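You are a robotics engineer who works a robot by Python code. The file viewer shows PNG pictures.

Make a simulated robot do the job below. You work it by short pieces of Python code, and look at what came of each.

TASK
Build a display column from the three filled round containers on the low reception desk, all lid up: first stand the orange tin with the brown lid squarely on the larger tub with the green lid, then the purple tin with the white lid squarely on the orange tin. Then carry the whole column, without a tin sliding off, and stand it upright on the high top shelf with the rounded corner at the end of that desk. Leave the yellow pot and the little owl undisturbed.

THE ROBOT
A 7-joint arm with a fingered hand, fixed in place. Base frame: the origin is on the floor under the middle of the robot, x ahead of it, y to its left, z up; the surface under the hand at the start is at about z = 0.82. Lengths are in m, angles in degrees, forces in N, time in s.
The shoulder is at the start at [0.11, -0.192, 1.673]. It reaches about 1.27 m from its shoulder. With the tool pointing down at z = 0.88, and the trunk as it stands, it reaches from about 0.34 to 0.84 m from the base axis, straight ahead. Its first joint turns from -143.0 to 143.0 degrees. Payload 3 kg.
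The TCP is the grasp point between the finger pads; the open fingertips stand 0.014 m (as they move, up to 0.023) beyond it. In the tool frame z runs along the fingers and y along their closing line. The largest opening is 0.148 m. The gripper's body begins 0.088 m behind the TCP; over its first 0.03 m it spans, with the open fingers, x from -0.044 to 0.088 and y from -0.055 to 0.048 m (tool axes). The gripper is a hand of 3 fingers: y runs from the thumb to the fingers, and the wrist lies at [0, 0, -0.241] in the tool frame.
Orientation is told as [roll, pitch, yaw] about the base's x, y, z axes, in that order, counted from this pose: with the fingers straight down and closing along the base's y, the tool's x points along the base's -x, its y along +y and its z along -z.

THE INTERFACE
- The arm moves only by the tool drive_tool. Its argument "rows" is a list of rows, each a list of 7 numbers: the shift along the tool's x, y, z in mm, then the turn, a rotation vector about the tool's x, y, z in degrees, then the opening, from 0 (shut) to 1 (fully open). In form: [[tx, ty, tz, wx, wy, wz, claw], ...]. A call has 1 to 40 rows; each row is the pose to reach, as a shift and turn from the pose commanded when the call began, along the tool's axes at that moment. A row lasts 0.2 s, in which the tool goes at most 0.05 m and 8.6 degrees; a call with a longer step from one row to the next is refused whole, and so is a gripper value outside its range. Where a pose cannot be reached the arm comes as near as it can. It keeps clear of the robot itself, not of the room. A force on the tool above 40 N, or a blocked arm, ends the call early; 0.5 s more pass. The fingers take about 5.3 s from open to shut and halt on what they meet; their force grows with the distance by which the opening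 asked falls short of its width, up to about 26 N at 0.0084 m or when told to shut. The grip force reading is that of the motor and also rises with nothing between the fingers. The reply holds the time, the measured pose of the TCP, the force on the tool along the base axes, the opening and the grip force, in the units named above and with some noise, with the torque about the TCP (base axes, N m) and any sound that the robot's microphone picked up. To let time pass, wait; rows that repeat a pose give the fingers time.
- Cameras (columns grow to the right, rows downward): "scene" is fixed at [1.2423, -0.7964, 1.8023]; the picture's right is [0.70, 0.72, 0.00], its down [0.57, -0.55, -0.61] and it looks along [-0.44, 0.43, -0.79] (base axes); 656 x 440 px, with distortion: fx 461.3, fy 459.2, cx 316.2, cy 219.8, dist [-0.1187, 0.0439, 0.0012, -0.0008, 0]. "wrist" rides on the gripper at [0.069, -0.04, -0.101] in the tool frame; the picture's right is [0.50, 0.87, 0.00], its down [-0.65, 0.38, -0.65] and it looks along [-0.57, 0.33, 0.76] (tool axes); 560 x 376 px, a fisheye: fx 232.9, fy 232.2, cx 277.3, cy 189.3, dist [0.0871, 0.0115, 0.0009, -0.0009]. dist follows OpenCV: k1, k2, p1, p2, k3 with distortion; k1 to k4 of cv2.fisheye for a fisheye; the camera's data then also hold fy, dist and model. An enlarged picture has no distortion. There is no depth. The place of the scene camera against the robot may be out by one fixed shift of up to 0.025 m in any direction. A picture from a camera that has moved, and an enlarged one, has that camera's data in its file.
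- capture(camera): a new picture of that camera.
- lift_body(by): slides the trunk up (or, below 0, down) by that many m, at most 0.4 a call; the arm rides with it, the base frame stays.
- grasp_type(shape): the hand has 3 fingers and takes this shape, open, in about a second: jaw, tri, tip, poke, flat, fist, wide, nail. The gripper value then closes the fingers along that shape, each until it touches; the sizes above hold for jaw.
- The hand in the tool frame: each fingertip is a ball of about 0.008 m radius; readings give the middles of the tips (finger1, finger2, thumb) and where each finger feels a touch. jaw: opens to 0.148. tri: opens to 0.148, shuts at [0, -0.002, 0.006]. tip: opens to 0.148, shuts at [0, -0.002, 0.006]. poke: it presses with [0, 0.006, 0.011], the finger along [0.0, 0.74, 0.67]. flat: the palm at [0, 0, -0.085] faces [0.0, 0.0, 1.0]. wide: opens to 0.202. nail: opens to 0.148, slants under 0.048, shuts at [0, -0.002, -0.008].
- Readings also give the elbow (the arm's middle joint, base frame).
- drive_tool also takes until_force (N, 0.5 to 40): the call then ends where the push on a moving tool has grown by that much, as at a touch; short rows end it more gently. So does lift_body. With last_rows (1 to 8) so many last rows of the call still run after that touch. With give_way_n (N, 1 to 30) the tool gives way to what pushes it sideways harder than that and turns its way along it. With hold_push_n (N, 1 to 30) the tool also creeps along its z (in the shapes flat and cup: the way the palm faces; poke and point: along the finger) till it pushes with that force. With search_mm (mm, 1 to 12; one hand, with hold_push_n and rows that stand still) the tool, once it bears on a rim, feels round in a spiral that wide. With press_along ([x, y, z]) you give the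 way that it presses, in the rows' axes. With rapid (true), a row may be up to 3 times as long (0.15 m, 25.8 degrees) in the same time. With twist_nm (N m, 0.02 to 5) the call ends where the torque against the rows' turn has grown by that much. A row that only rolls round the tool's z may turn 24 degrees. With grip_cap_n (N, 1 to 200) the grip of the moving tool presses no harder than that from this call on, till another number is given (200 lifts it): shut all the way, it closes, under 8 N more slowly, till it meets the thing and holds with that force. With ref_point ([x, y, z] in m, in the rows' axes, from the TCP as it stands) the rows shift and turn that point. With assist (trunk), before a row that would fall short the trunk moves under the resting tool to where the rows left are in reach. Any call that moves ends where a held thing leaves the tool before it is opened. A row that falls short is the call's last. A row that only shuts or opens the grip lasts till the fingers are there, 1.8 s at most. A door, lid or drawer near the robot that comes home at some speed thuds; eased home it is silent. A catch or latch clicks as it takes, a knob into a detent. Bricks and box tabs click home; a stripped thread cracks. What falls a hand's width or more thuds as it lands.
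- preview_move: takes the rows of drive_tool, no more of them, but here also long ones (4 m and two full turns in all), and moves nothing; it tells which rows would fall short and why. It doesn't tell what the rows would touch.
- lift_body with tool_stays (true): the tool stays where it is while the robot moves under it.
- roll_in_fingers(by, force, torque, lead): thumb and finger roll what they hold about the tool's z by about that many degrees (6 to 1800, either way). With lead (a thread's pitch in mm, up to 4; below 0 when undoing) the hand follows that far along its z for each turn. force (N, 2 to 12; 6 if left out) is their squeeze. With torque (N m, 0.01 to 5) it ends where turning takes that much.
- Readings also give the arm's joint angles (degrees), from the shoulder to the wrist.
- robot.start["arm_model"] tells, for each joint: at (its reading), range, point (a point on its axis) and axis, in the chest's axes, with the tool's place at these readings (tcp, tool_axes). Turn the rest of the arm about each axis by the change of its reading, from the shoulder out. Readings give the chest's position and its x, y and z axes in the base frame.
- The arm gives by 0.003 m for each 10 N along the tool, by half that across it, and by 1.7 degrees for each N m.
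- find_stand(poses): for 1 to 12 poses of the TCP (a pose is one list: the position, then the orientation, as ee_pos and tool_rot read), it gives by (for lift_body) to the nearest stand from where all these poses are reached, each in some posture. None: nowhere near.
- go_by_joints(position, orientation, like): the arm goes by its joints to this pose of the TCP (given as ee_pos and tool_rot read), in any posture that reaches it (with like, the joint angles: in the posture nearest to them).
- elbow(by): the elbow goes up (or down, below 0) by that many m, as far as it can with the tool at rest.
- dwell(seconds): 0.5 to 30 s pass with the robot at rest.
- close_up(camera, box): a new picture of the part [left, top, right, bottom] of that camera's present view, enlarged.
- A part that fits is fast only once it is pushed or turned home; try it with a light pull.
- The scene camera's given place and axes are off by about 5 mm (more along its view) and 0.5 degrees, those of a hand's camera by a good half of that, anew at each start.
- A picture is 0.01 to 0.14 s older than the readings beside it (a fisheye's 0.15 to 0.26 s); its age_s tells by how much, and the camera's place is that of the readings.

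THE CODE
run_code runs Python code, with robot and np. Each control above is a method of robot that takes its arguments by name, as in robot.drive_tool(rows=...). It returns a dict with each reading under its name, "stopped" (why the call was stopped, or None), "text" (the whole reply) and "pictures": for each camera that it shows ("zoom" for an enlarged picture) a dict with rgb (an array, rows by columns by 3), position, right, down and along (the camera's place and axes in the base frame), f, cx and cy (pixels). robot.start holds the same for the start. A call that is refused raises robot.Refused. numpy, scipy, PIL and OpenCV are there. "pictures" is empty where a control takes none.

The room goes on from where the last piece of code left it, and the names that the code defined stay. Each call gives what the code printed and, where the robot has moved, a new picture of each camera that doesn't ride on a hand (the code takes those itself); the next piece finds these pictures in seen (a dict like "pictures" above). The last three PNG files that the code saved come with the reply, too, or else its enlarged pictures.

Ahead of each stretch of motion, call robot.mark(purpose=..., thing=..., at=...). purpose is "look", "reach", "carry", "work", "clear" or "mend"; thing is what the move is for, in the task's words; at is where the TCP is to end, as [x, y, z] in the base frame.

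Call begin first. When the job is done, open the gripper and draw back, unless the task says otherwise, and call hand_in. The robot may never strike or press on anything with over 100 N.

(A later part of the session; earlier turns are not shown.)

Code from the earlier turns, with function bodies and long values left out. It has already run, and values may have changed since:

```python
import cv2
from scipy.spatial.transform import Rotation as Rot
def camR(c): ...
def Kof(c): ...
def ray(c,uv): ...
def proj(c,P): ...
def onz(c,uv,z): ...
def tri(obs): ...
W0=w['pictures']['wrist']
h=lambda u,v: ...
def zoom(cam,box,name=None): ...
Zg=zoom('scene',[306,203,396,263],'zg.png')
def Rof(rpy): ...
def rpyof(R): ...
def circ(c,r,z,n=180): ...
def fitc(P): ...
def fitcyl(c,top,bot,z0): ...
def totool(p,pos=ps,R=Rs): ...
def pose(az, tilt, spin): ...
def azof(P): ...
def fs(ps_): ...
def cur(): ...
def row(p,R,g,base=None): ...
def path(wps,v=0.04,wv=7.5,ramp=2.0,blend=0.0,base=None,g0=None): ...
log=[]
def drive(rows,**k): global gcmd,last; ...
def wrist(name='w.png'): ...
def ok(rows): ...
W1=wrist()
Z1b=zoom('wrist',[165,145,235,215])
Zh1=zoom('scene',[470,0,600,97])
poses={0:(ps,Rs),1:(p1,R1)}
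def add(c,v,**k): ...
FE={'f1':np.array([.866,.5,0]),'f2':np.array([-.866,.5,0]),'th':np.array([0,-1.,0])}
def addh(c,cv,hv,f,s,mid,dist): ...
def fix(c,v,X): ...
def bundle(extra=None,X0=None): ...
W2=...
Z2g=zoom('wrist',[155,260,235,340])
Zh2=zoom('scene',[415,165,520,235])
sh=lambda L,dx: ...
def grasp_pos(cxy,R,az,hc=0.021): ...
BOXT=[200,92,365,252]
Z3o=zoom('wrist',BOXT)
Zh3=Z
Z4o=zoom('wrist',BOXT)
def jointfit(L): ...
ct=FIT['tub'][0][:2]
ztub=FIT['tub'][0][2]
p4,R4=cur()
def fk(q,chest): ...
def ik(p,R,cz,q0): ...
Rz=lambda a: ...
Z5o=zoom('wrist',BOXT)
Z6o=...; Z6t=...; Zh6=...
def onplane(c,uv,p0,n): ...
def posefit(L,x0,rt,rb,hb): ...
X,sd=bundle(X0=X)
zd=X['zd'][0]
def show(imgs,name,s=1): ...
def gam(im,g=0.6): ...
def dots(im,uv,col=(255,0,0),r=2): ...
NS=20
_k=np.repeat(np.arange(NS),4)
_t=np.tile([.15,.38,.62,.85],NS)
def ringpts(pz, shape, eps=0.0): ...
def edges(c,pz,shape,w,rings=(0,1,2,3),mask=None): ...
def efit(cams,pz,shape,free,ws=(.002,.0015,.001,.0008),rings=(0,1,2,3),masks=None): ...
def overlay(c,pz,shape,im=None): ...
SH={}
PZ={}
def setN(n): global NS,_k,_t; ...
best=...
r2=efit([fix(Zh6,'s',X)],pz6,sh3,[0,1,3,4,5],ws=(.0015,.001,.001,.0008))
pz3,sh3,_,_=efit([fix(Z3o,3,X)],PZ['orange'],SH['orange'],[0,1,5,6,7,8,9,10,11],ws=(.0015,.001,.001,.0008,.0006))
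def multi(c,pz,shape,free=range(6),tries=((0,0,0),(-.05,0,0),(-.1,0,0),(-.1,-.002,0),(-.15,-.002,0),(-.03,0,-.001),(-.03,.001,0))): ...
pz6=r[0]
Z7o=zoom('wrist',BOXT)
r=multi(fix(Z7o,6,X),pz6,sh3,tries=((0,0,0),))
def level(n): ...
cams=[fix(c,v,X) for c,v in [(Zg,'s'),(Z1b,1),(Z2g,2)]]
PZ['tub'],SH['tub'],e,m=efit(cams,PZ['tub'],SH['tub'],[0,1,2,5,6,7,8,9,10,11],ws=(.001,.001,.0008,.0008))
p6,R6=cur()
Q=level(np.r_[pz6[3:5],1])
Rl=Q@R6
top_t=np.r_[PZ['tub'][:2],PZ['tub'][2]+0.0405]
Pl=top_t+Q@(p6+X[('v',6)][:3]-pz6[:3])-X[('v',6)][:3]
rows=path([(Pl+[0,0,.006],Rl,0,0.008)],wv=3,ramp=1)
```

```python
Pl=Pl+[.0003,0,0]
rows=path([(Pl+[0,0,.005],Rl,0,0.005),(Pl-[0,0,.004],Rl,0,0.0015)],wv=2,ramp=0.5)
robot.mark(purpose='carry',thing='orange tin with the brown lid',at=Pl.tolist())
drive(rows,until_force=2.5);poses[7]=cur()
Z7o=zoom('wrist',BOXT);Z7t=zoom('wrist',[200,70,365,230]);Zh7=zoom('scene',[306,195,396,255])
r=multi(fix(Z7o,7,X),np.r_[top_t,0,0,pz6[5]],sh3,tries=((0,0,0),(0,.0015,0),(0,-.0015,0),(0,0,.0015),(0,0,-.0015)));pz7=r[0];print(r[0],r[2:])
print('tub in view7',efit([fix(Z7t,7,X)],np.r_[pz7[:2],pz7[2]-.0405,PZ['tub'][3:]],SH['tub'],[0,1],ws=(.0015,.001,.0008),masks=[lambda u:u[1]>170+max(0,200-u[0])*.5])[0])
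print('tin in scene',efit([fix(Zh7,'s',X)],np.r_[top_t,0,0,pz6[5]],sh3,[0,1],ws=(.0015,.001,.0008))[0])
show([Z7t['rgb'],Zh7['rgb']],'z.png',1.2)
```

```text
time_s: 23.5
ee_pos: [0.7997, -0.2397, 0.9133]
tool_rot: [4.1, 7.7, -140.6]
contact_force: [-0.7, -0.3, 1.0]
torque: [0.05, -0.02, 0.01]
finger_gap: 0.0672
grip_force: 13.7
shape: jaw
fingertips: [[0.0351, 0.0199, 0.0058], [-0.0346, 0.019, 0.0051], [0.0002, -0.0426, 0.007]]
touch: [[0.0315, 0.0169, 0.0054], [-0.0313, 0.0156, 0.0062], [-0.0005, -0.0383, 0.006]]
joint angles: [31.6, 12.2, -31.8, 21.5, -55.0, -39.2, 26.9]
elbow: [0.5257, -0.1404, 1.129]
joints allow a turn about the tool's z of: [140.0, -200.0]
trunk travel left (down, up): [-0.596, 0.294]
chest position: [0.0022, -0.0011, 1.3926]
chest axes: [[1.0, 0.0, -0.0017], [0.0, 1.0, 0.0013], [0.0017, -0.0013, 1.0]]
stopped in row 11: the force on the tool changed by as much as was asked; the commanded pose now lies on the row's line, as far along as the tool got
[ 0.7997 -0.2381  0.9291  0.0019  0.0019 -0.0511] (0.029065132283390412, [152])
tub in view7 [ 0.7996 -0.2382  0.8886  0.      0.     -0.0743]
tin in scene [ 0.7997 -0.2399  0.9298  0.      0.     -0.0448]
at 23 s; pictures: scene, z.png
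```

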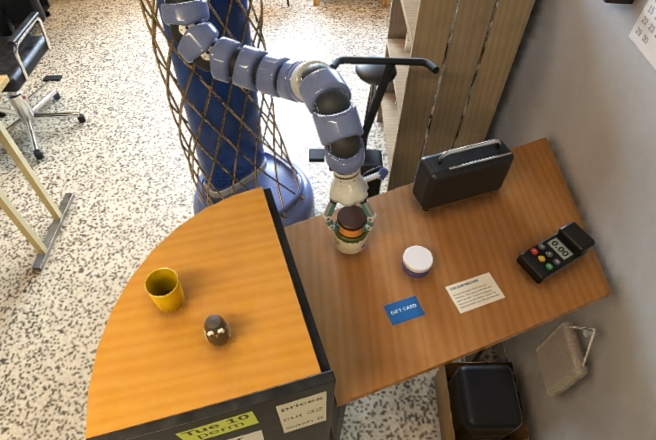

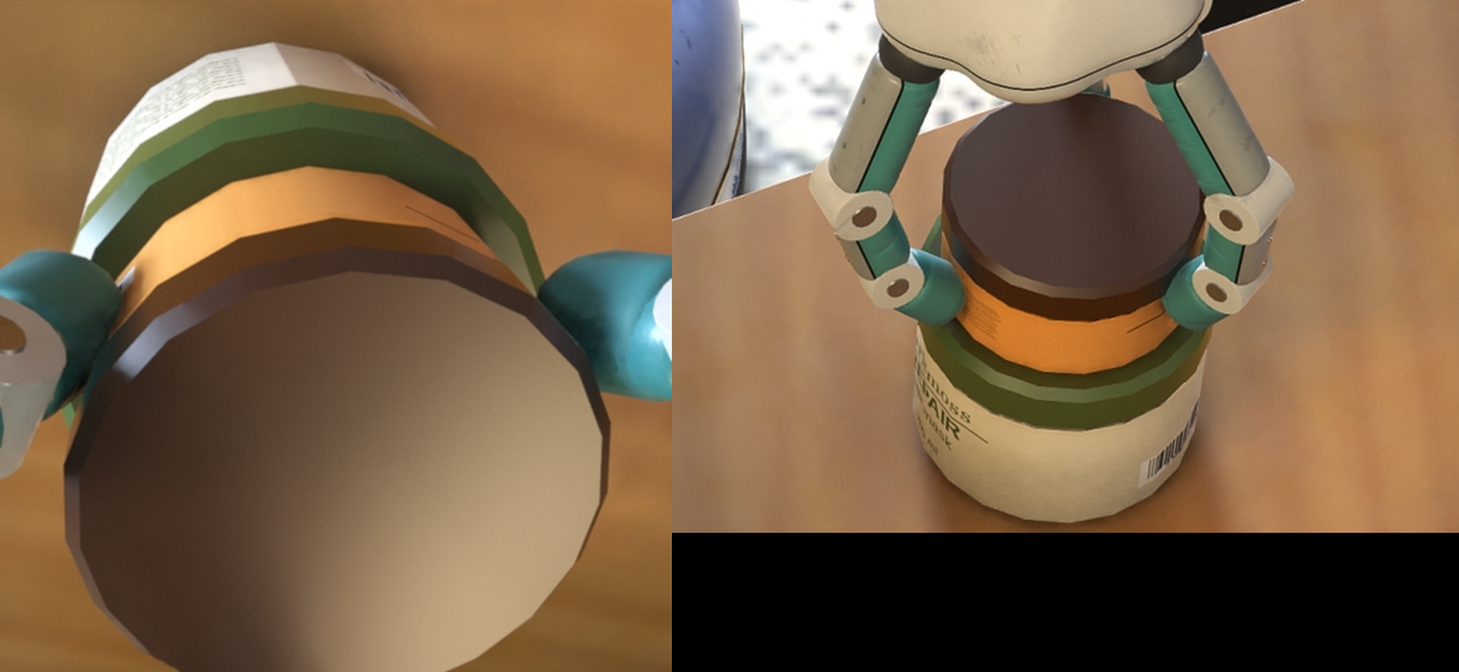

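```python
W7=wrist(None);Z7R=zoom('wrist',[365,150,490,376]);Z7L=zoom('wrist',[75,150,200,376]);Zh7b=zoom('scene',[306,165,396,225])
show([Z7L['rgb'],Z7R['rgb']],'z.png',1.3);show([Zh7b['rgb']],'zh.png',2)
p7,R7=cur();cp=np.array([.9670,-.1742]);azp=azof(cp)
for dz in (0.10,0.15,0.2):
    for t in (5,8,11,14):
        R=pose(azp,t,azp-150);P=grasp_pos(cp,R,azp,0.017)+[0,0,dz]
        pv=robot.preview_move(rows=[row(p7+[0,0,.045],R7,.64),row(P+[-.01,0,.07],R,.64),row(P,R,.64),row(P+[.006,0,0],R,.64)])
        print(dz,t,pv['text'].split('\n')[0][:150])
```

```text
0.1 5 would fall short: row 1 (row 1: joint 3, 6 at its end (1 is at the shoulder); short by 0.007 m and 0.0 degrees; another posture of the arm reaches the
0.1 8 would fall short: row 1 (row 1: joint 3, 6 at its end (1 is at the shoulder); short by 0.007 m and 0.0 degrees; another posture of the arm reaches the
0.1 11 would fall short: row 1 (row 1: joint 3, 6 at its end (1 is at the shoulder); short by 0.007 m and 0.0 degrees; another posture of the arm reaches the
0.1 14 would fall short: row 1 (row 1: joint 3, 6 at its end (1 is at the shoulder); short by 0.007 m and 0.0 degrees; another posture of the arm reaches the
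0.15 5 would fall short: row 1, 2 (row 1: joint 3, 6 at its end (1 is at the shoulder); short by 0.007 m and 0.0 degrees; another posture of the arm reaches 
0.15 8 would fall short: row 1, 2 (row 1: joint 3, 6 at its end (1 is at the shoulder); short by 0.007 m and 0.0 degrees; another posture of the arm reaches 
0.15 11 would fall short: row 1, 2 (row 1: joint 3, 6 at its end (1 is at the shoulder); short by 0.007 m and 0.0 degrees; another posture of the arm reaches 
0.15 14 would fall short: row 1 (row 1: joint 3, 6 at its end (1 is at the shoulder); short by 0.007 m and 0.0 degrees; another posture of the arm reaches the
0.2 5 would fall short: row 1, 2 (row 1: joint 3, 6 at its end (1 is at the shoulder); short by 0.007 m and 0.0 degrees; another posture of the arm reaches 
0.2 8 would fall short: row 1, 2 (row 1: joint 3, 6 at its end (1 is at the shoulder); short by 0.007 m and 0.0 degrees; another posture of the arm reaches 
0.2 11 would fall short: row 1, 2 (row 1: joint 3, 6 at its end (1 is at the shoulder); short by 0.007 m and 0.0 degrees; another posture of the arm reaches 
0.2 14 would fall short: row 1, 2 (row 1: joint 3, 6 at its end (1 is at the shoulder); short by 0.007 m and 0.0 degrees; another posture of the arm reaches
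at 23 s; pictures: scene, z.png, zh.png
```

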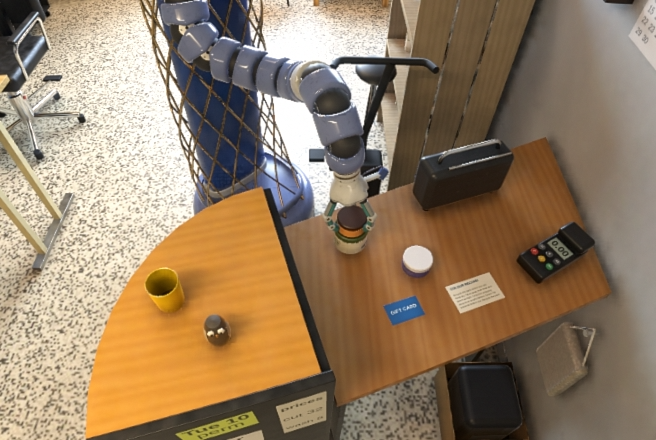

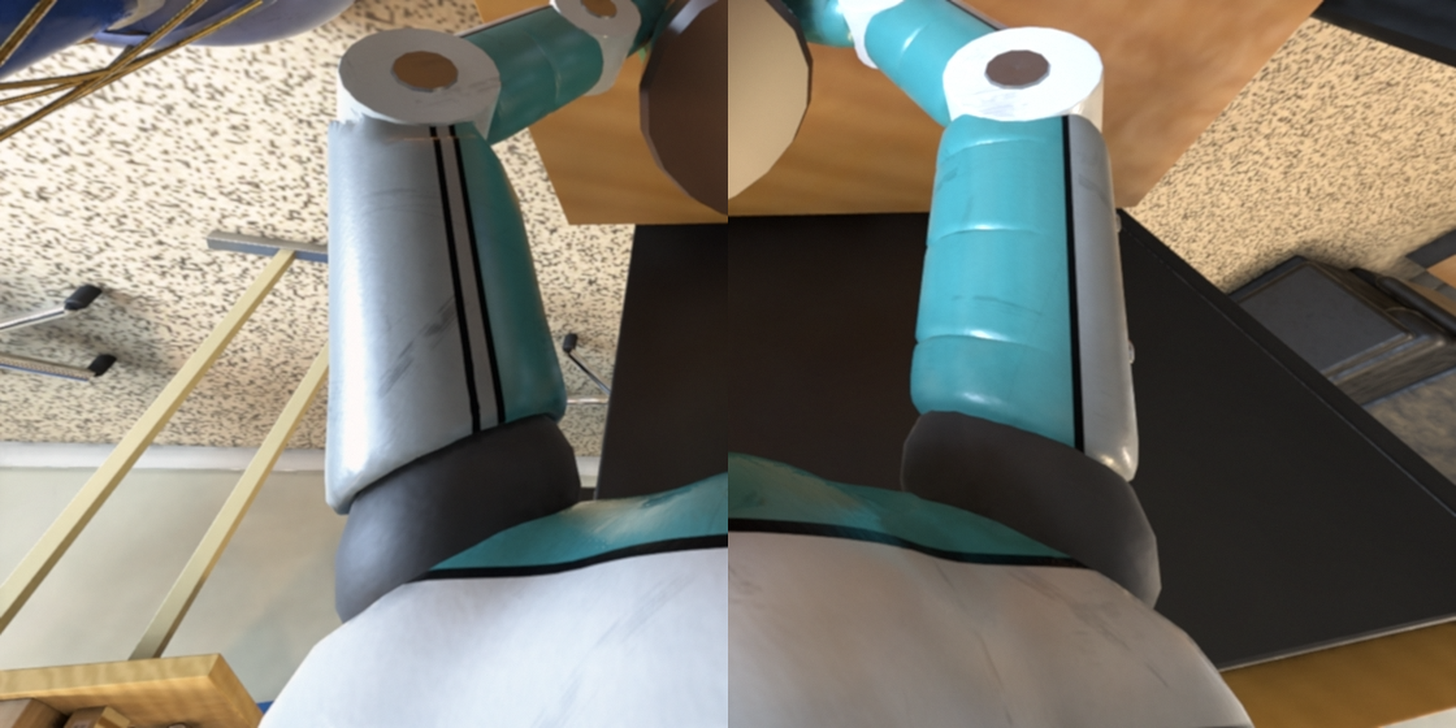

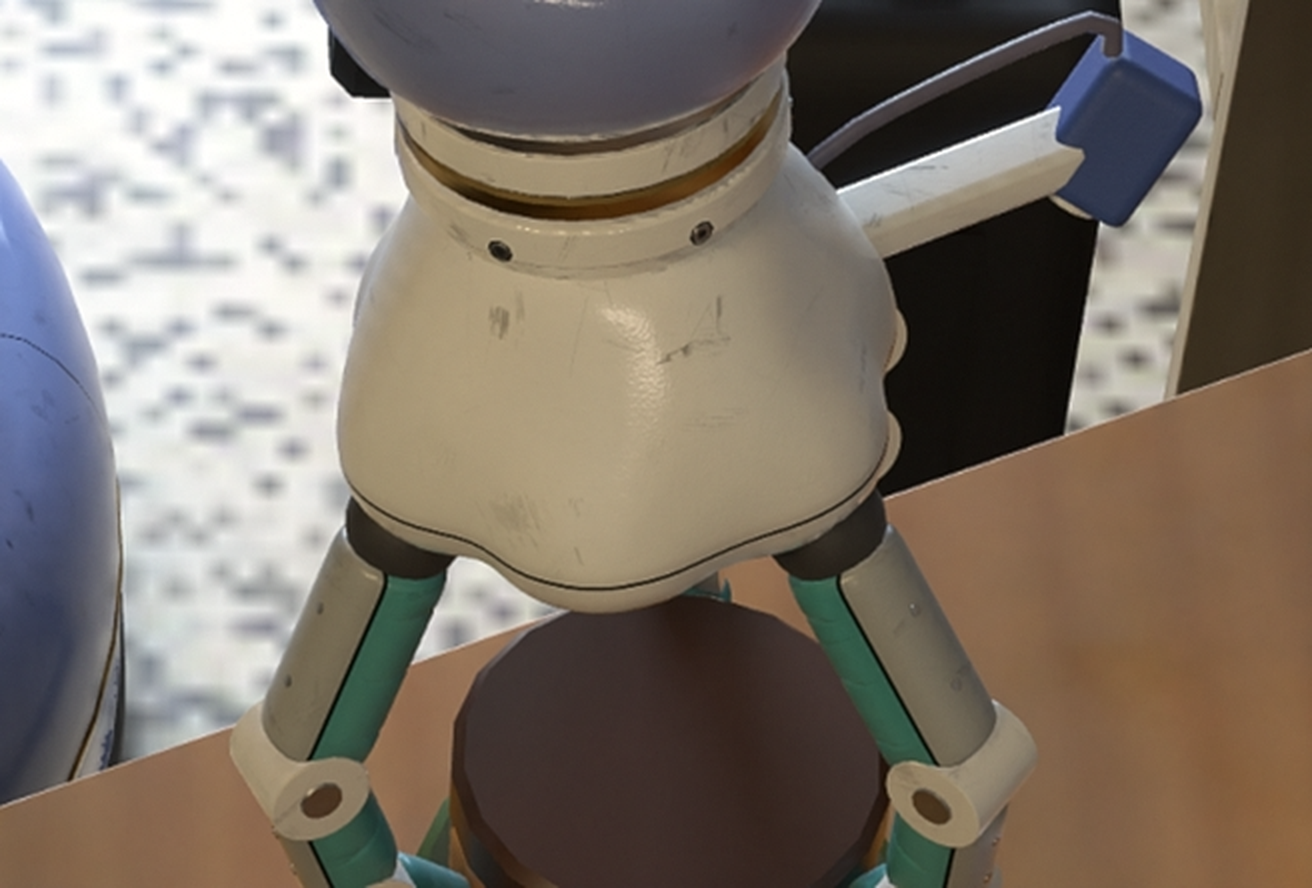

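```python
CAMT=np.array([0.069,-0.04,-0.101])
def toolcam(c):
    Rn=np.array([[0.5,0.866,0],[-0.6549,0.3781,-0.6543],[-0.5666,0.3271,0.7562]]);Qm=Rot.from_rotvec(X['w'][3:]).as_matrix()
    c=dict(c);c['position']=CAMT+X['w'][:3];c['right'],c['down'],c['along']=Rn@Qm.T;return c
def linkfit(c,inner,outer,fn):
    c=toolcam(c);e=FE[fn];di=ray(c,inner);do=ray(c,outer)
    ni=np.cross(*di);ni/=np.linalg.norm(ni);ni*=np.sign(ni@do[0]);no=np.cross(*do);no/=np.linalg.norm(no);no*=np.sign(no@di[0])
    out=[]
    for z_ in (-.09,-.08,-.07,-.06):
        q=np.array([0,0,z_])-c['position'];r_=-((ni-no)@q)/((ni-no)@e);out.append((z_,round(r_,4),round(ni@(q+r_*e),4)))
    return np.array(out).tolist()
k13=lambda L,dx:[((u-dx)/1.3,v/1.3) for u,v in L]
print('f1 r=.040',linkfit(Z7R,k13([(936,160),(912,380)],728),k13([(1110,160),(1134,440)],728),'f1'))
print('th r=.043',linkfit(Z7L,k13([(522,210),(563,390)],0),k13([(329,150),(327,480)],0),'th'))
for dz in (0.0,0.04,0.07,0.10):
    for t in (3,5,8):
        R=pose(azp,t,azp-150);P=grasp_pos(cp,R,azp,0.017)+[0,0,dz]
        pv=robot.preview_move(rows=[row(p7+[.005,0,.038],R7,.66),row(p7+[.06,.02,.05],R7,.66),row(P+[0,0,.05],R,.64),row(P,R,.64),row(P+[.005,0,0],R,.64)])
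        print(dz,t,pv['text'].split('\n')[0][:130])
```

```text
f1 r=.040 [[-0.09, 0.0385, 0.0092], [-0.08, 0.0437, 0.0093], [-0.07, 0.049, 0.0094], [-0.06, 0.0543, 0.0095]]
th r=.043 [[-0.09, 0.0372, 0.0101], [-0.08, 0.0431, 0.01], [-0.07, 0.049, 0.01], [-0.06, 0.055, 0.0099]]
0.0 3 would fall short: row 3, 4, 5 (row 3: the arm can't take that pose from this posture; short by 0.004 m and 0.0 degrees; the last p
0.0 5 would fall short: row 4, 5 (row 4: the arm can't take that pose from this posture; short by 0.013 m and 0.0 degrees; the last pose
0.0 8 every row is in reach
0.04 3 would fall short: row 4, 5 (row 4: the arm can't take that pose from this posture; short by 0.03 m and 0.0 degrees; the last pose 
0.04 5 every row is in reach
0.04 8 every row is in reach
0.07 3 would fall short: row 5 (row 5: the arm can't take that pose from this posture; short by 0.006 m and 0.0 degrees; the last pose is
0.07 5 every row is in reach
0.07 8 every row is in reach
0.1 3 every row is in reach
0.1 5 every row is in reach
0.1 8 every row is in reach
at 23 s; pictures: scene
```

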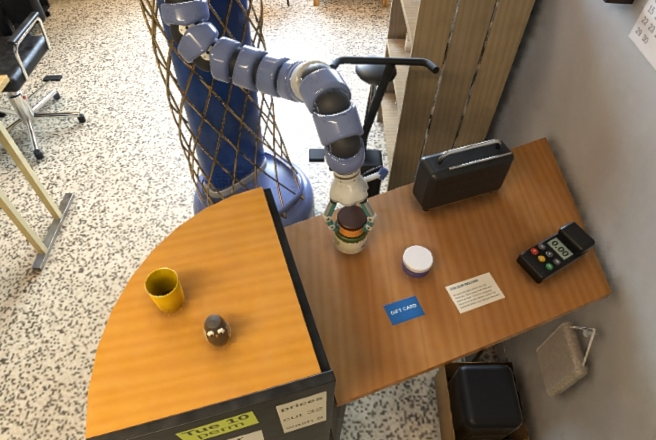

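```python
Rp=pose(azp,9,azp-150);Pp=grasp_pos(cp,Rp,azp,0.0165)
r_open=[row(p7,R7,0.5),row(p7,R7,0.62)]
r_up=path([(p7+[.004,0,.034],R7,.68,.018),(p7+[.05,.012,.05],R7,.68,.03),(Pp+[-.02,-.006,.075],Rp,.68,.035),(Pp+[0,0,.048],Rp,.68,.025)],blend=0.4,g0=.62)
if ok(r_open+r_up+[row(Pp,Rp,.64)]):
    robot.mark(purpose='clear',thing='orange tin with the brown lid',at=p7.tolist())
    drive(r_open)
    robot.mark(purpose='reach',thing='purple tin with the white lid',at=Pp.tolist())
    drive(r_up);poses[8]=cur();W8=wrist()
    Z8p=zoom('wrist',[210,70,350,210]);Zs8=zoom('scene',[306,195,396,255])
    r=multi(fix(Z8p,8,X),PZ['purple'],sh3,free=[0,1,2,5],tries=((0,0,0),(0,.0015,0),(0,-.0015,0),(0,0,.0015),(0,0,-.0015)));pz8=r[0];print(r[0],r[2:])
    print(efit([fix(Z8p,8,X)],pz8,sh3,[0,1,2,5,6,8,9,10,11],ws=(.001,.0008,.0006)))
    print('cam in tool',totool(Z8p['position'],*poses[8]))
    print('orange in scene',efit([fix(Zs8,'s',X)],np.r_[top_t,0,0,pz6[5]],sh3,[0,1],ws=(.0015,.001,.0008))[0])
    show([overlay(fix(Z8p,8,X),pz8,sh3),Zs8['rgb']],'z.png',1.2)
```

```text
time_s: 24.8
ee_pos: [0.7998, -0.2397, 0.9131]
tool_rot: [4.2, 7.6, -140.6]
contact_force: [-0.6, -0.6, -0.6]
mean force: [-0.02, -0.19, 0.09]
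torque: [-0.01, 0.03, -0.01]
finger_gap: 0.0905
grip_force: 0.0
shape: jaw
fingertips: [[0.0467, 0.0256, 0.0055], [-0.0456, 0.0255, 0.0059], [0.0006, -0.054, 0.0064]]
joint angles: [31.5, 12.2, -31.8, 21.5, -55.1, -39.2, 26.9]
elbow: [0.5257, -0.1404, 1.129]
joints allow a turn about the tool's z of: [140.0, -200.0]
trunk travel left (down, up): [-0.596, 0.294]
chest position: [0.0023, -0.0011, 1.3926]
chest axes: [[1.0, 0.0, -0.0018], [0.0, 1.0, 0.0013], [0.0018, -0.0013, 1.0]]
time_s: 28.2
ee_pos: [0.967, -0.1765, 0.8907]
tool_rot: [4.8, 7.8, -148.2]
contact_force: [-0.6, 0.9, -0.7]
torque: [-0.01, -0.01, -0.03]
finger_gap: 0.0983
grip_force: 0.2
shape: jaw
fingertips: [[0.0509, 0.0298, 0.0061], [-0.0503, 0.0293, 0.005], [0.0003, -0.0578, 0.0052]]
joint angles: [22.8, 25.9, -16.4, 3.7, -8.0, -28.5, 67.4]
elbow: [0.6574, -0.2139, 1.2112]
joints allow a turn about the tool's z of: [110.0, -240.0]
trunk travel left (down, up): [-0.596, 0.294]
chest position: [0.0018, -0.0017, 1.3929]
chest axes: [[1.0, 0.0001, -0.0024], [-0.0001, 1.0, 0.0014], [0.0024, -0.0014, 1.0]]
[ 0.9676 -0.1738  0.863   0.      0.     -0.114 ] (0.06325243611513993, [161])
(array([ 0.9676, -0.1738,  0.8633,  0.    ,  0.    , -0.1132]), array([0.0346, 0.0367, 0.0026, 0.0123, 0.0358, 0.0377]), 0.05318248805738413, [162])
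cam in tool [ 0.0678 -0.0407 -0.102 ]
orange in scene [ 0.7997 -0.2398  0.9298  0.      0.     -0.0448]
at 28 s; pictures: scene, w.png, z.png
```

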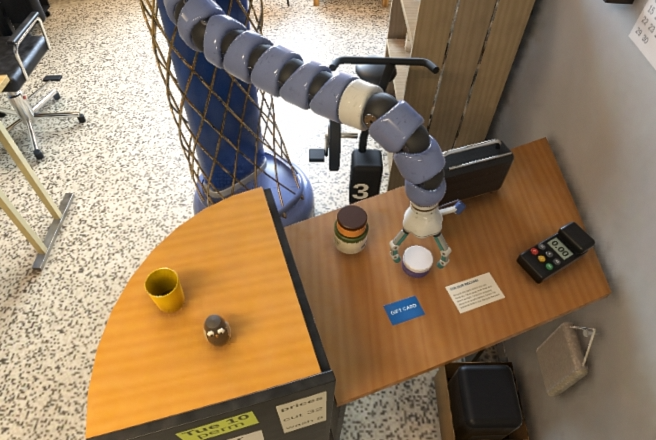

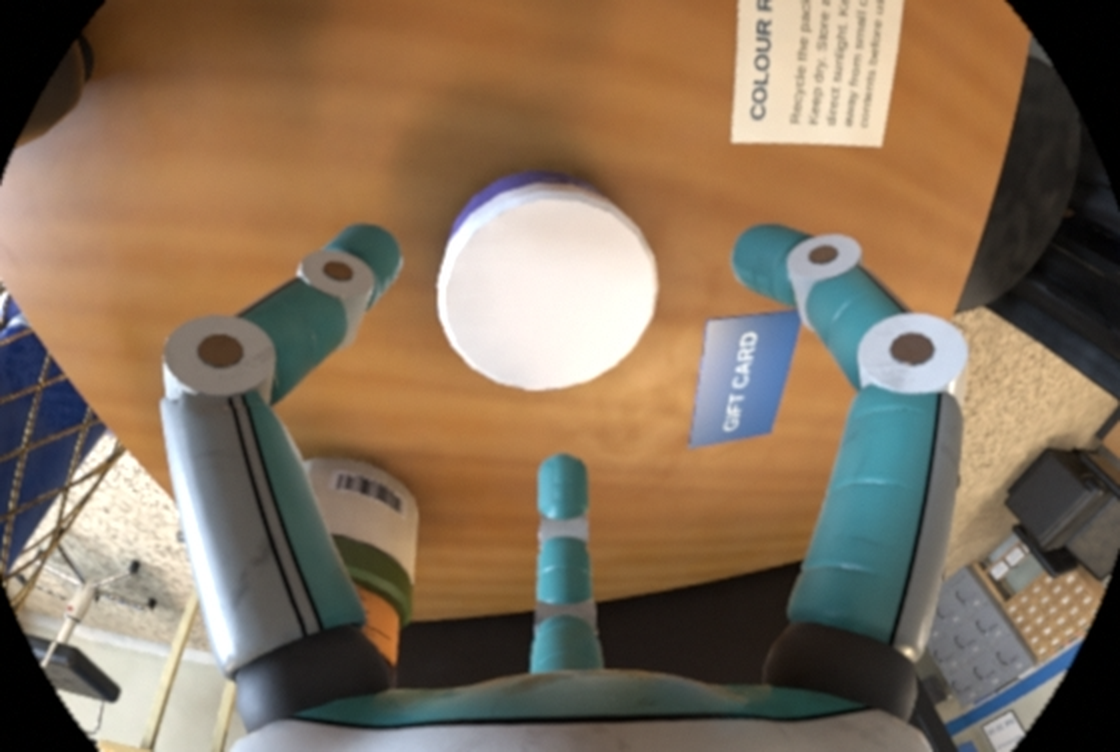

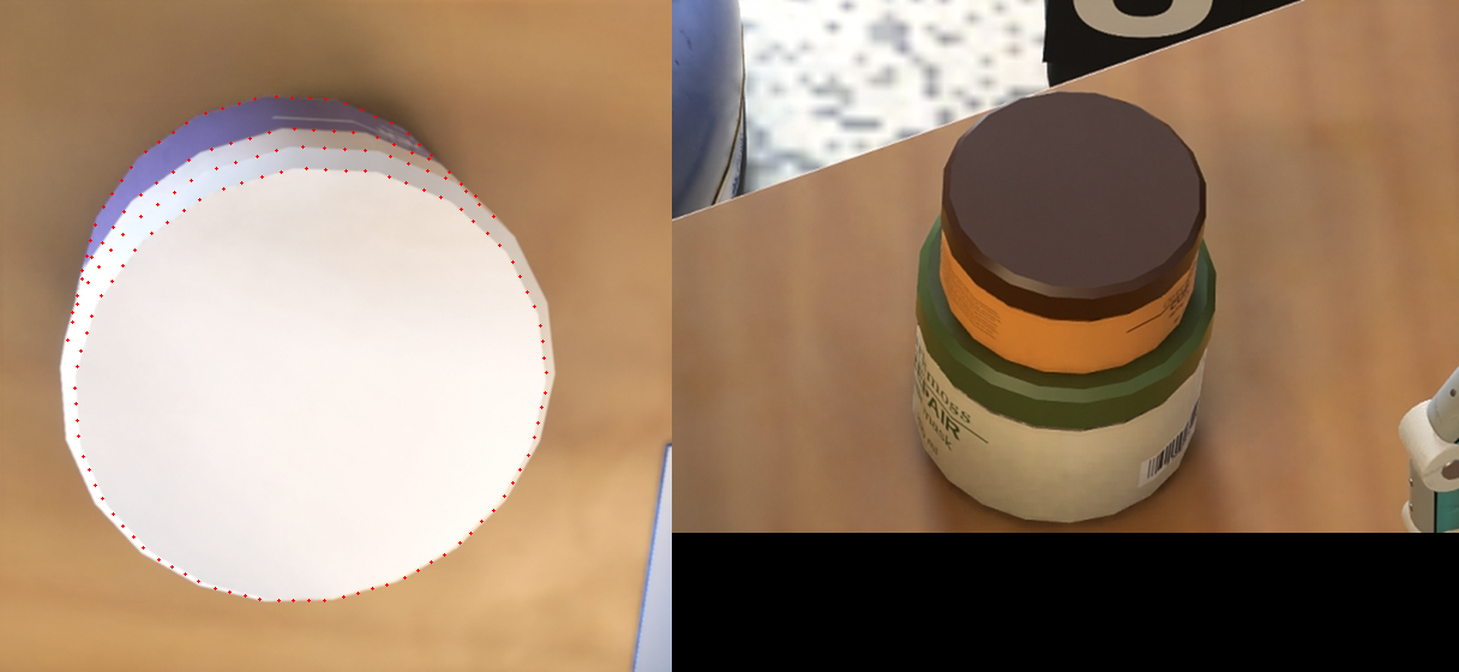

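```python
def pe(c,R=None):
    R=cur()[1] if R is None else R
    return c['position']-R@CAMT,R
HT=0.040
b=pe(Z8p);Pp=np.r_[pz8[:2],pz8[2]-HT+0.016]-0.006*Rp[:,2];print(Pp,b[0])
rows=path([(Pp,Rp,0.60,0.016)],base=b,ramp=1.5)
rows+=[row(Pp,Rp,0.55,b),row(Pp,Rp,0,b),row(Pp,Rp,0,b)]
if ok(rows):
    drive(rows,grip_cap_n=14);poses[9]=cur();Z9=zoom('wrist',BOXT)
    T5=((0,0,0),(0,.0015,0),(0,-.0015,0),(0,0,.0015),(0,0,-.0015),(-.05,0,0))
    r=multi(fix(Z9,9,X),pz8+np.r_[pe(Z9)[0]-Pp,0,0,0],sh3,tries=T5);pz9=r[0];print(r[0],r[2:],'in tool',totool(pz9[:3],*pe(Z9)))
    b9=pe(Z9);show([overlay(fix(Z9,9,X),pz9,sh3)],'z.png')
    p9,R9=cur();top_p=np.r_[.7995,-.2392,ztub+2*HT];Pq=top_p+(b9[0]-pz9[:3])
    for dz in (0.04,0.06,0.08,0.1,0.13):
        pv=robot.preview_move(rows=[row(Pq+[.10,.04,.022-dz],R9,0),row(Pq+[0,0,.02-dz],R9,0),row(Pq+[0,0,-dz],R9,0),row(Pq+[0,0,.04-dz],R9,0)]);print(dz,pv['text'].split('\n')[0][:130])
```

```text
[ 0.9667 -0.1738  0.845 ] [ 0.9655 -0.1765  0.8914]
time_s: 30.8
ee_pos: [0.9668, -0.1736, 0.8449]
tool_rot: [4.6, 7.7, -148.5]
contact_force: [-0.9, -0.3, -0.2]
mean force: [-0.31, -0.03, 0.34]
torque: [0.03, 0.03, -0.02]
finger_gap: 0.068
grip_force: 14.0
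shape: jaw
fingertips: [[0.0351, 0.02, 0.0053], [-0.035, 0.0211, 0.0047], [-0.0001, -0.0426, 0.0065]]
touch: [[0.0302, 0.0175, 0.0048], [-0.0314, 0.0183, 0.0054], [0.0004, -0.0378, 0.0061]]
joint angles: [16.9, 26.4, -12.4, 1.4, -5.7, -25.6, 66.9]
elbow: [0.6692, -0.203, 1.2016]
joints allow a turn about the tool's z of: [110.0, -230.0]
trunk travel left (down, up): [-0.596, 0.294]
chest position: [0.0018, -0.0017, 1.3929]
chest axes: [[1.0, 0.0, -0.0024], [0.0, 1.0, 0.0014], [0.0024, -0.0014, 1.0]]
[ 0.9685 -0.1715  0.8632 -0.0072  0.0017 -0.1049] (0.04478686247447037, [153]) in tool [ 0.004  -0.0005 -0.0169]
0.04 every row is in reach
0.06 every row is in reach
0.08 every row is in reach
0.1 every row is in reach
0.13 every row is in reach
at 31 s; pictures: scene, z.png
```

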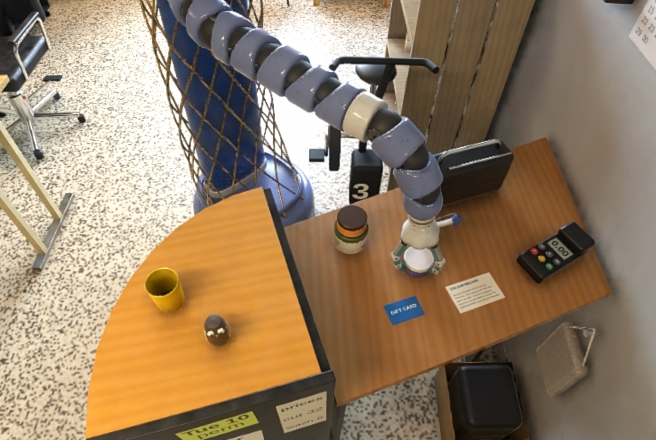

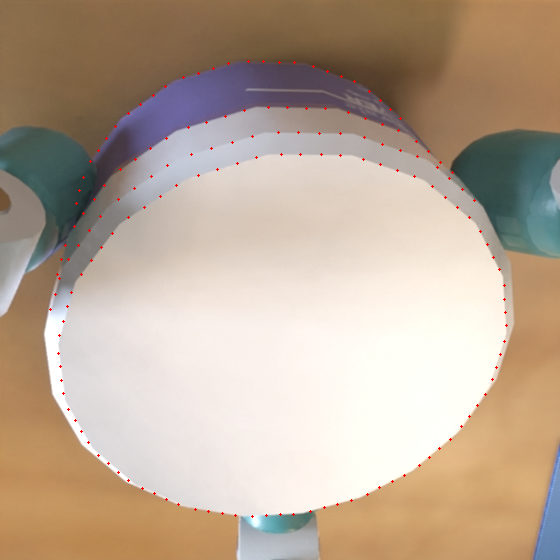

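```python
def colpose(cxy,zs,az,th,d=0.007,xf=0.0,r=0.0565):
    R=pose(az,th,az-90);a=np.radians(az);M=np.r_[np.array(cxy)+xf*np.array([np.cos(a),np.sin(a)]),zs+0.0675-d]
    return M-R@np.array([0,r/2,0.006]),R
for dz in (0.04,0.08,0.13):
    P,R=colpose(ct,zd,azof(ct),35)
    pv=robot.preview_move(rows=[row(Pq+[.10,.04,.022-dz],R9,0),row(Pq+[0,0,-dz],R9,0),row(P+[-.05,0,.06-dz],R,0),row(P+[0,0,-dz],R,0)]);print(dz,pv['text'].split('\n')[0][:130])
    for cs in ([.76,-.54],[.82,-.56]):
        P2,R2=colpose(cs,1.042,azof(cs),35)
        pv=robot.preview_move(rows=[row(Pq+[.10,.04,.022-dz],R9,0),row(Pq+[0,0,-dz],R9,0),row(P+[-.05,0,.06-dz],R,0),row(P+[0,0,-dz],R,0),row(P+[0,0,.25-.29],R,0),row(P2+[0,0,.03-.29],R2,0),row(P2+[0,0,-.29],R2,0),row(P2+[-.07,.03,.03-.29],R2,0)]);print('  ',cs,pv['text'].split('\n')[0][:160])
```

```text
0.04 every row is in reach
   [0.76, -0.54] every row is in reach
   [0.82, -0.56] every row is in reach
0.08 every row is in reach
   [0.76, -0.54] every row is in reach
   [0.82, -0.56] every row is in reach
0.13 every row is in reach
   [0.76, -0.54] every row is in reach
   [0.82, -0.56] every row is in reach
at 31 s; pictures: scene
```

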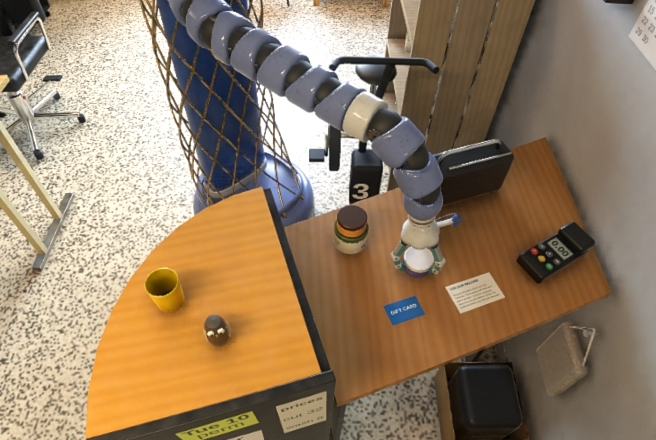

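```python
robot.mark(purpose='carry',thing='purple tin with the white lid',at=Pq.tolist())
last=robot.lift_body(by=0.10);log.append(last);print(last['text'])
poses[10]=cur();Z10=zoom('wrist',BOXT)
r=multi(fix(Z10,10,X),pz9+np.r_[pe(Z10)[0]-b9[0],0,0,0],sh3,tries=((0,0,0),(-.05,0,0),(-.1,-.002,0)));pz10=r[0];print(r[0],r[2:],'in tool',totool(pz10[:3],*pe(Z10)))
b10=pe(Z10);Q=level(np.r_[pz10[3:5]-[-.003,0],1]);Rq=Q@b10[1];Pq=top_p+Q@(b10[0]-pz10[:3])
rows=path([(Pq+[.11,.043,.024],Rq,0,0.03),(Pq+[.02,.008,.022],Rq,0,0.03),(Pq+[0,0,.014],Rq,0,0.015)],blend=0.5,base=b10)
if last['finger_gap']>0.06 and ok(rows):
    drive(rows);poses[11]=cur();Z11=zoom('wrist',BOXT);Z11t=zoom('wrist',[200,55,365,215]);Zs11=zoom('scene',[303,175,408,245]);b11=pe(Z11)
    r=multi(fix(Z11,11,X),np.r_[b11[0]+b11[1]@totool(pz10[:3],*b10),0,0,pz10[5]],sh3,tries=((0,0,0),(-.05,0,0)));pz11=r[0];print(r[0],r[2:],'in tool',totool(pz11[:3],*b11))
    show([Z11t['rgb'],Zs11['rgb']],'z.png',1.2)
```

```text
time_s: 32.7
ee_pos: [0.9689, -0.1722, 0.9437]
tool_rot: [4.6, 7.8, -148.5]
contact_force: [0.4, 0.7, -1.3]
torque: [0.0, 0.0, -0.02]
finger_gap: 0.0679
grip_force: 14.2
shape: jaw
fingertips: [[0.0351, 0.02, 0.0053], [-0.035, 0.0211, 0.0047], [-0.0001, -0.0426, 0.0065]]
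touch: [[0.0296, 0.018, 0.0053], [-0.0305, 0.0176, 0.0056], [0.0007, -0.0369, 0.0063]]
joint angles: [17.0, 26.4, -12.5, 1.3, -5.7, -25.4, 67.0]
elbow: [0.6702, -0.2064, 1.3054]
trunk travel left (down, up): [-0.696, 0.194]
chest position: [0.003, -0.0027, 1.4938]
chest axes: [[1.0, -0.0001, -0.0026], [0.0001, 1.0, 0.0014], [0.0026, -0.0014, 1.0]]
[ 0.9678 -0.1717  0.9621 -0.013   0.0094 -0.1065] (0.05634333895250547, [152]) in tool [ 0.0037 -0.0002 -0.0171]
time_s: 36.7
ee_pos: [0.7979, -0.2391, 0.9659]
tool_rot: [3.7, 7.5, -148.7]
contact_force: [0.7, 1.4, -1.2]
torque: [-0.03, 0.02, -0.02]
finger_gap: 0.068
grip_force: 14.5
shape: jaw
fingertips: [[0.0344, 0.0194, 0.0045], [-0.036, 0.0197, 0.0049], [-0.0006, -0.0432, 0.0052]]
touch: [[0.0294, 0.0175, 0.0046], [-0.0312, 0.0181, 0.0057], [0.0008, -0.0377, 0.0069]]
joint angles: [34.3, 10.8, -32.1, 20.1, -54.9, -36.8, 36.3]
elbow: [0.5165, -0.1415, 1.2051]
joints allow a turn about the tool's z of: [130.0, -210.0]
trunk travel left (down, up): [-0.696, 0.194]
chest position: [0.0024, -0.0025, 1.4966]
chest axes: [[1.0, 0.0001, -0.0018], [0.0, 1.0, 0.0013], [0.0018, -0.0013, 1.0]]
[ 0.7988 -0.239   0.9836 -0.0045 -0.0075 -0.1197] (0.0431054399054596, [151]) in tool [ 0.004   0.0002 -0.0172]
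at 37 s; pictures: scene, z.png
```

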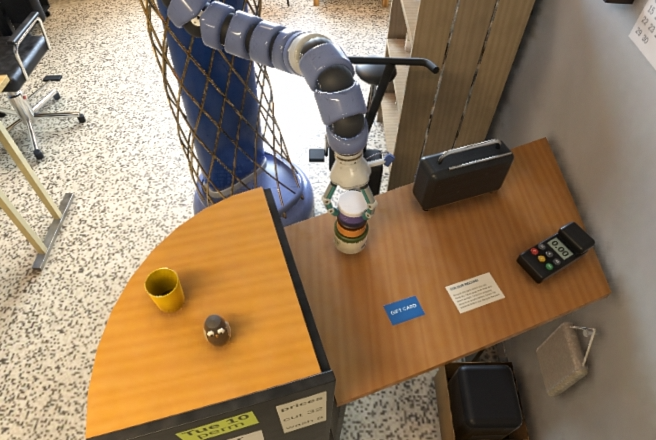

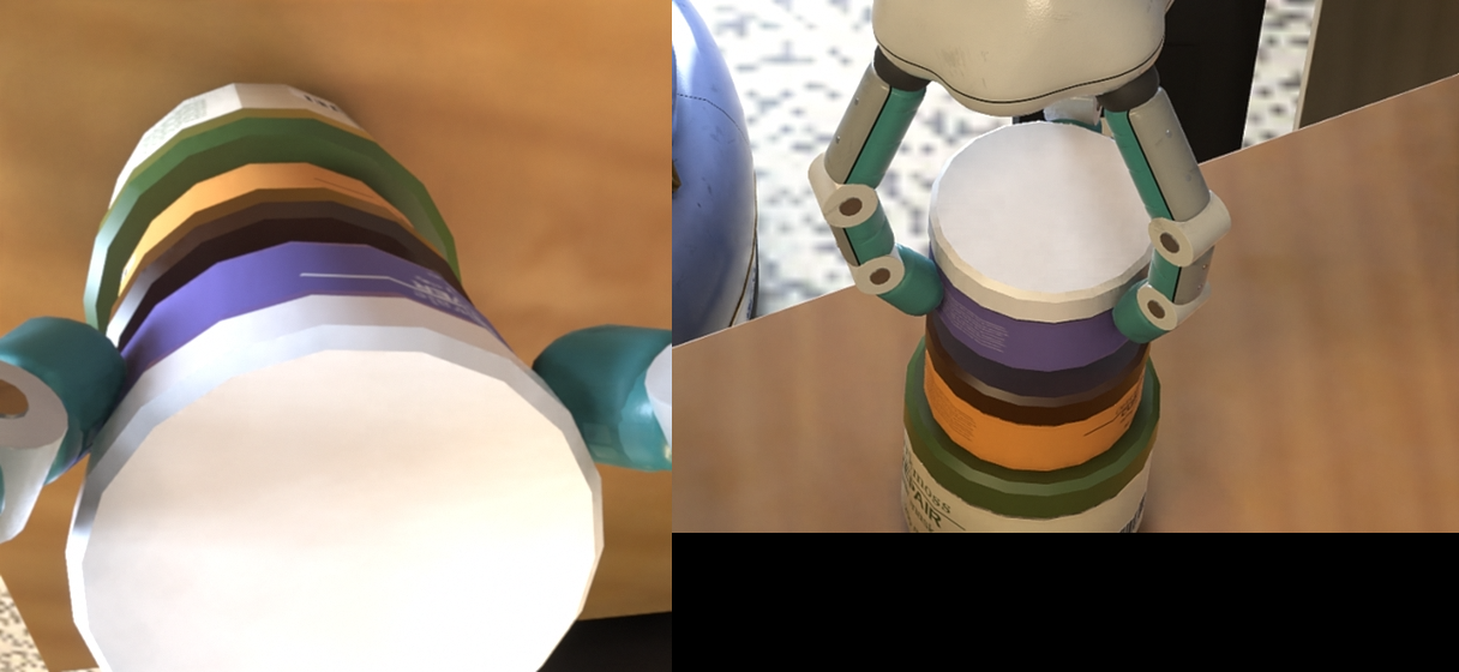

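```python
def hullmask(c,*objs):
    Hs=[cv2.convexHull(proj(c,ringpts(pz,s)[0].reshape(-1,3)).astype(np.float32)) for pz,s in objs]
    return lambda u:any(cv2.pointPolygonTest(H_,(float(u[0]),float(u[1])),True)>-4 for H_ in Hs)
cw=fix(Z11t,11,X);cs_=fix(Zs11,'s',X);pzo=np.r_[.7997,-.2395,.9293,0,0,pz7[5]]
ro=efit([cw],pzo,sh3,[0,1],ws=(.0015,.001,.0008),masks=[hullmask(cw,(pz11,sh3))]);print('orange wrist',ro[0],ro[2:])
ro3=efit([cw],ro[0],sh3,[0,1,2,5],ws=(.001,.0008,.0006),masks=[hullmask(cw,(pz11,sh3))]);print('orange wrist 3d',ro3[0],ro3[2:])
rs=efit([cs_],pz11,sh3,[0,1],ws=(.0015,.001,.0008));print('purple scene',rs[0],rs[2:])
rso=efit([cs_],pzo,sh3,[0,1],ws=(.0015,.001,.0008),masks=[hullmask(cs_,(rs[0],sh3))]);print('orange scene',rso[0],rso[2:])
dxy=((ro[0]-pz11)+(rso[0]-rs[0]))[:2]/2;print(dxy)
if np.linalg.norm(dxy)<0.004:
    p,R=cur()
    rows=path([(p+np.r_[dxy,-.009],R,0,0.0045),(p+np.r_[dxy,-.019],R,0,0.0015)],ramp=0.5)
    drive(rows,until_force=2.5);poses[12]=cur()
    Z12=zoom('wrist',BOXT);Z12t=zoom('wrist',[200,55,365,215]);Zs12=zoom('scene',[303,175,408,245]);b12=pe(Z12)
    r=multi(fix(Z12,12,X),np.r_[b12[0]+b12[1]@totool(pz11[:3],*b11),0,0,pz11[5]],sh3,tries=((0,0,0),));pz12=r[0];print(r[0],r[2:])
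    cw=fix(Z12t,12,X);print('orange wrist',efit([cw],np.r_[pz12[:2],pz12[2]-HT,pzo[3:]],sh3,[0,1,2],ws=(.0015,.001,.0008),masks=[hullmask(cw,(pz12,sh3))])[::2])
    show([Z12t['rgb'],Zs12['rgb']],'z.png',1.2)
```

```text
orange wrist [ 0.7989 -0.2383  0.9293  0.      0.     -0.0511] (0.03214411602833458, [87])
orange wrist 3d [ 0.7989 -0.2381  0.93    0.      0.     -0.053 ] (0.03263457974381102, [87])
purple scene [ 0.799  -0.2407  0.9836 -0.0045 -0.0075 -0.1197] (0.15280831850949972, [182])
orange scene [ 0.7994 -0.2394  0.9293  0.      0.     -0.0511] (0.11277802400479628, [144])
[0.0003 0.001 ]
time_s: 39.0
ee_pos: [0.8001, -0.2394, 0.9514]
tool_rot: [3.8, 7.5, -148.7]
contact_force: [0.3, 0.6, 1.4]
torque: [-0.01, -0.02, 0.01]
finger_gap: 0.068
grip_force: 13.9
shape: jaw
fingertips: [[0.0344, 0.0201, 0.0064], [-0.0343, 0.0203, 0.0053], [-0.0006, -0.0432, 0.0052]]
touch: [[0.0295, 0.0175, 0.005], [-0.0309, 0.0188, 0.0057], [0.0001, -0.0364, 0.0062]]
joint angles: [34.7, 10.6, -31.7, 19.7, -53.8, -36.2, 37.0]
elbow: [0.5165, -0.1423, 1.1946]
joints allow a turn about the tool's z of: [130.0, -210.0]
trunk travel left (down, up): [-0.699, 0.191]
chest position: [0.0021, -0.0024, 1.4966]
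chest axes: [[1.0, 0.0, -0.0017], [0.0, 1.0, 0.0013], [0.0017, -0.0013, 1.0]]
stopped in row 9: the force on the tool changed by as much as was asked; the commanded pose now lies on the row's line, as far along as the tool got
[ 0.799  -0.2381  0.97    0.002  -0.0021 -0.1029] (0.04840052606358712, [147])
orange wrist (array([ 0.7985, -0.2381,  0.931 ,  0.    ,  0.    , -0.0511]), 0.036471580719536455)
at 39 s; pictures: scene, z.png
```

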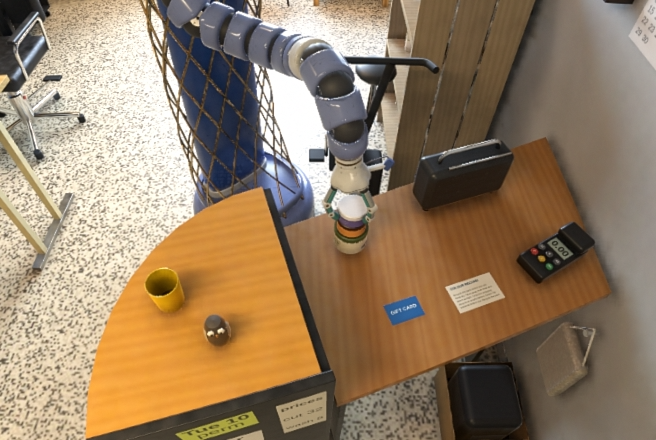

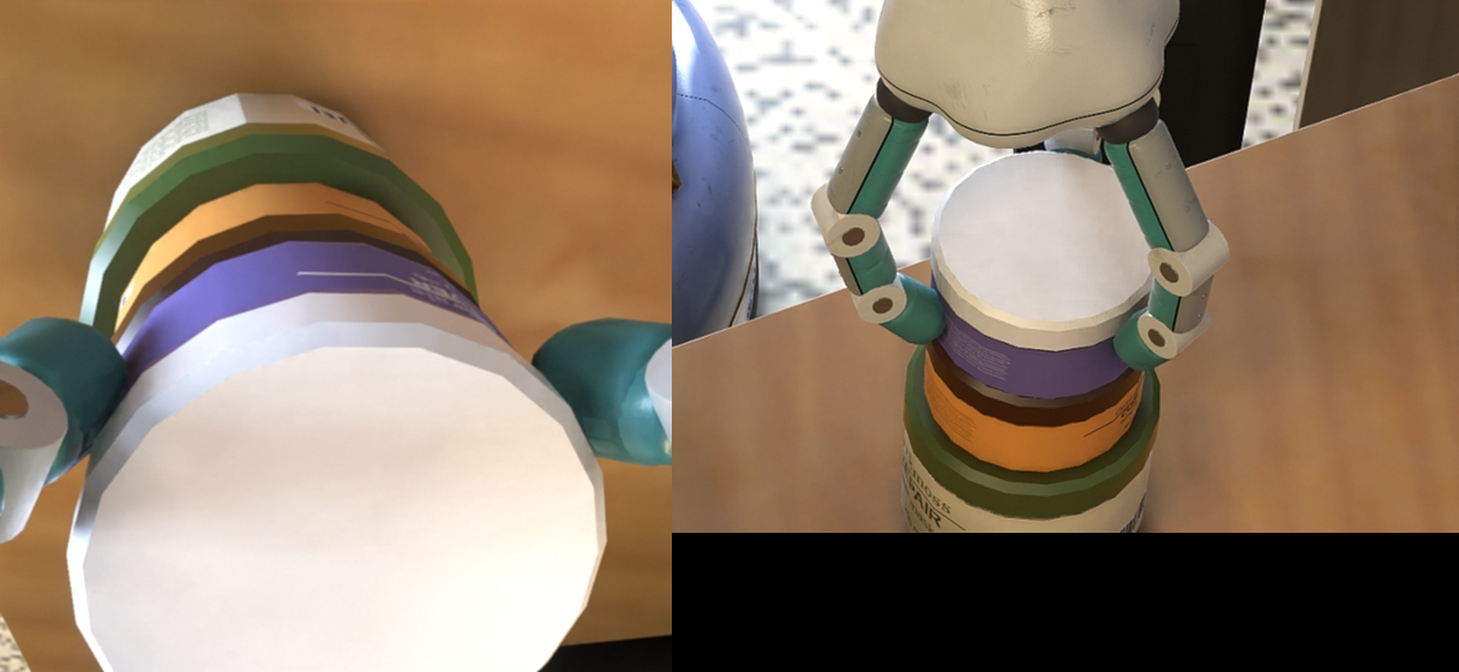

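```python
def discs(c,fn,s,uvs,t):
    c=toolcam(c);e=FE[fn];n=np.array([-e[1],e[0],0])*s
    return [(round(float(P@e),4),round(float(P[2]),4)) for P in [onplane(c,[h(*u)],n*tt,n)[0] for u,tt in zip(uvs,t)]]
for r_,a,b in [(.082,[(236,349),(261,237)],[(906,348),(871,237)]),(.062,[(212,349),(323,264)],[(917,348),(832,251)]),(.0585,[(220,350),(338,270)],[(912,348),(822,254)]),(.0555,[(227,350),(345,272)],[(904,347),(814,256)]),(.041,[(257,347),(390,290)],[(868,347),(765,269)])]:
    print(r_,'th',discs(W0,'th',1,a,X['t']+.0005),'f1',discs(W0,'f1',-1,b,X['t']))
for c,v,uv in [(Zh1,1,h(585,308)),(Zh2,2,h(650,401)),(Zh3,3,(325,211)),(Zh6,6,h(505,174)),(Zh7b,7,h(600,612)),(Zs12,12,((1005-672)/1.2,148/1.2))]:
    cc=fix(c,'s',X);p,R=poses[v];o=totool(cc['position'],p,R);d=ray(cc,uv)[0]@R;q=o+d*(-.088-o[2])/d[2]
    print(v,'palm edge at z=-.088',q,'ray slope',np.degrees(np.arctan2(-d[1],d[2])).round(1),np.degrees(np.arctan2(d[0],d[2])).round(1))
```

```text
0.082 th [(0.0666, -0.0474), (0.0789, -0.0157)] f1 [(0.068, -0.0478), (0.0796, -0.0157)]
0.062 th [(0.0698, -0.0494), (0.0641, -0.0157)] f1 [(0.0695, -0.0487), (0.0707, -0.0146)]
0.0585 th [(0.0686, -0.0489), (0.0607, -0.0156)] f1 [(0.0689, -0.0483), (0.0685, -0.0142)]
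0.0555 th [(0.0677, -0.0483), (0.0592, -0.0152)] f1 [(0.0679, -0.0474), (0.0668, -0.0136)]
0.041 th [(0.0639, -0.0452), (0.0488, -0.0147)] f1 [(0.0629, -0.0443), (0.0561, -0.0107)]
1 palm edge at z=-.088 [-0.0038  0.0317 -0.088 ] ray slope 67.3 29.1
2 palm edge at z=-.088 [-0.0009  0.0357 -0.088 ] ray slope 49.1 6.6
3 palm edge at z=-.088 [-0.0008  0.037  -0.088 ] ray slope 45.2 5.0
6 palm edge at z=-.088 [-0.0017  0.036  -0.088 ] ray slope 50.3 -16.2
7 palm edge at z=-.088 [-0.0017  0.0378 -0.088 ] ray slope 44.3 -8.5
12 palm edge at z=-.088 [-0.      0.0359 -0.088 ] ray slope 45.7 -15.9
at 39 s; pictures: none, as the robot has not moved
```

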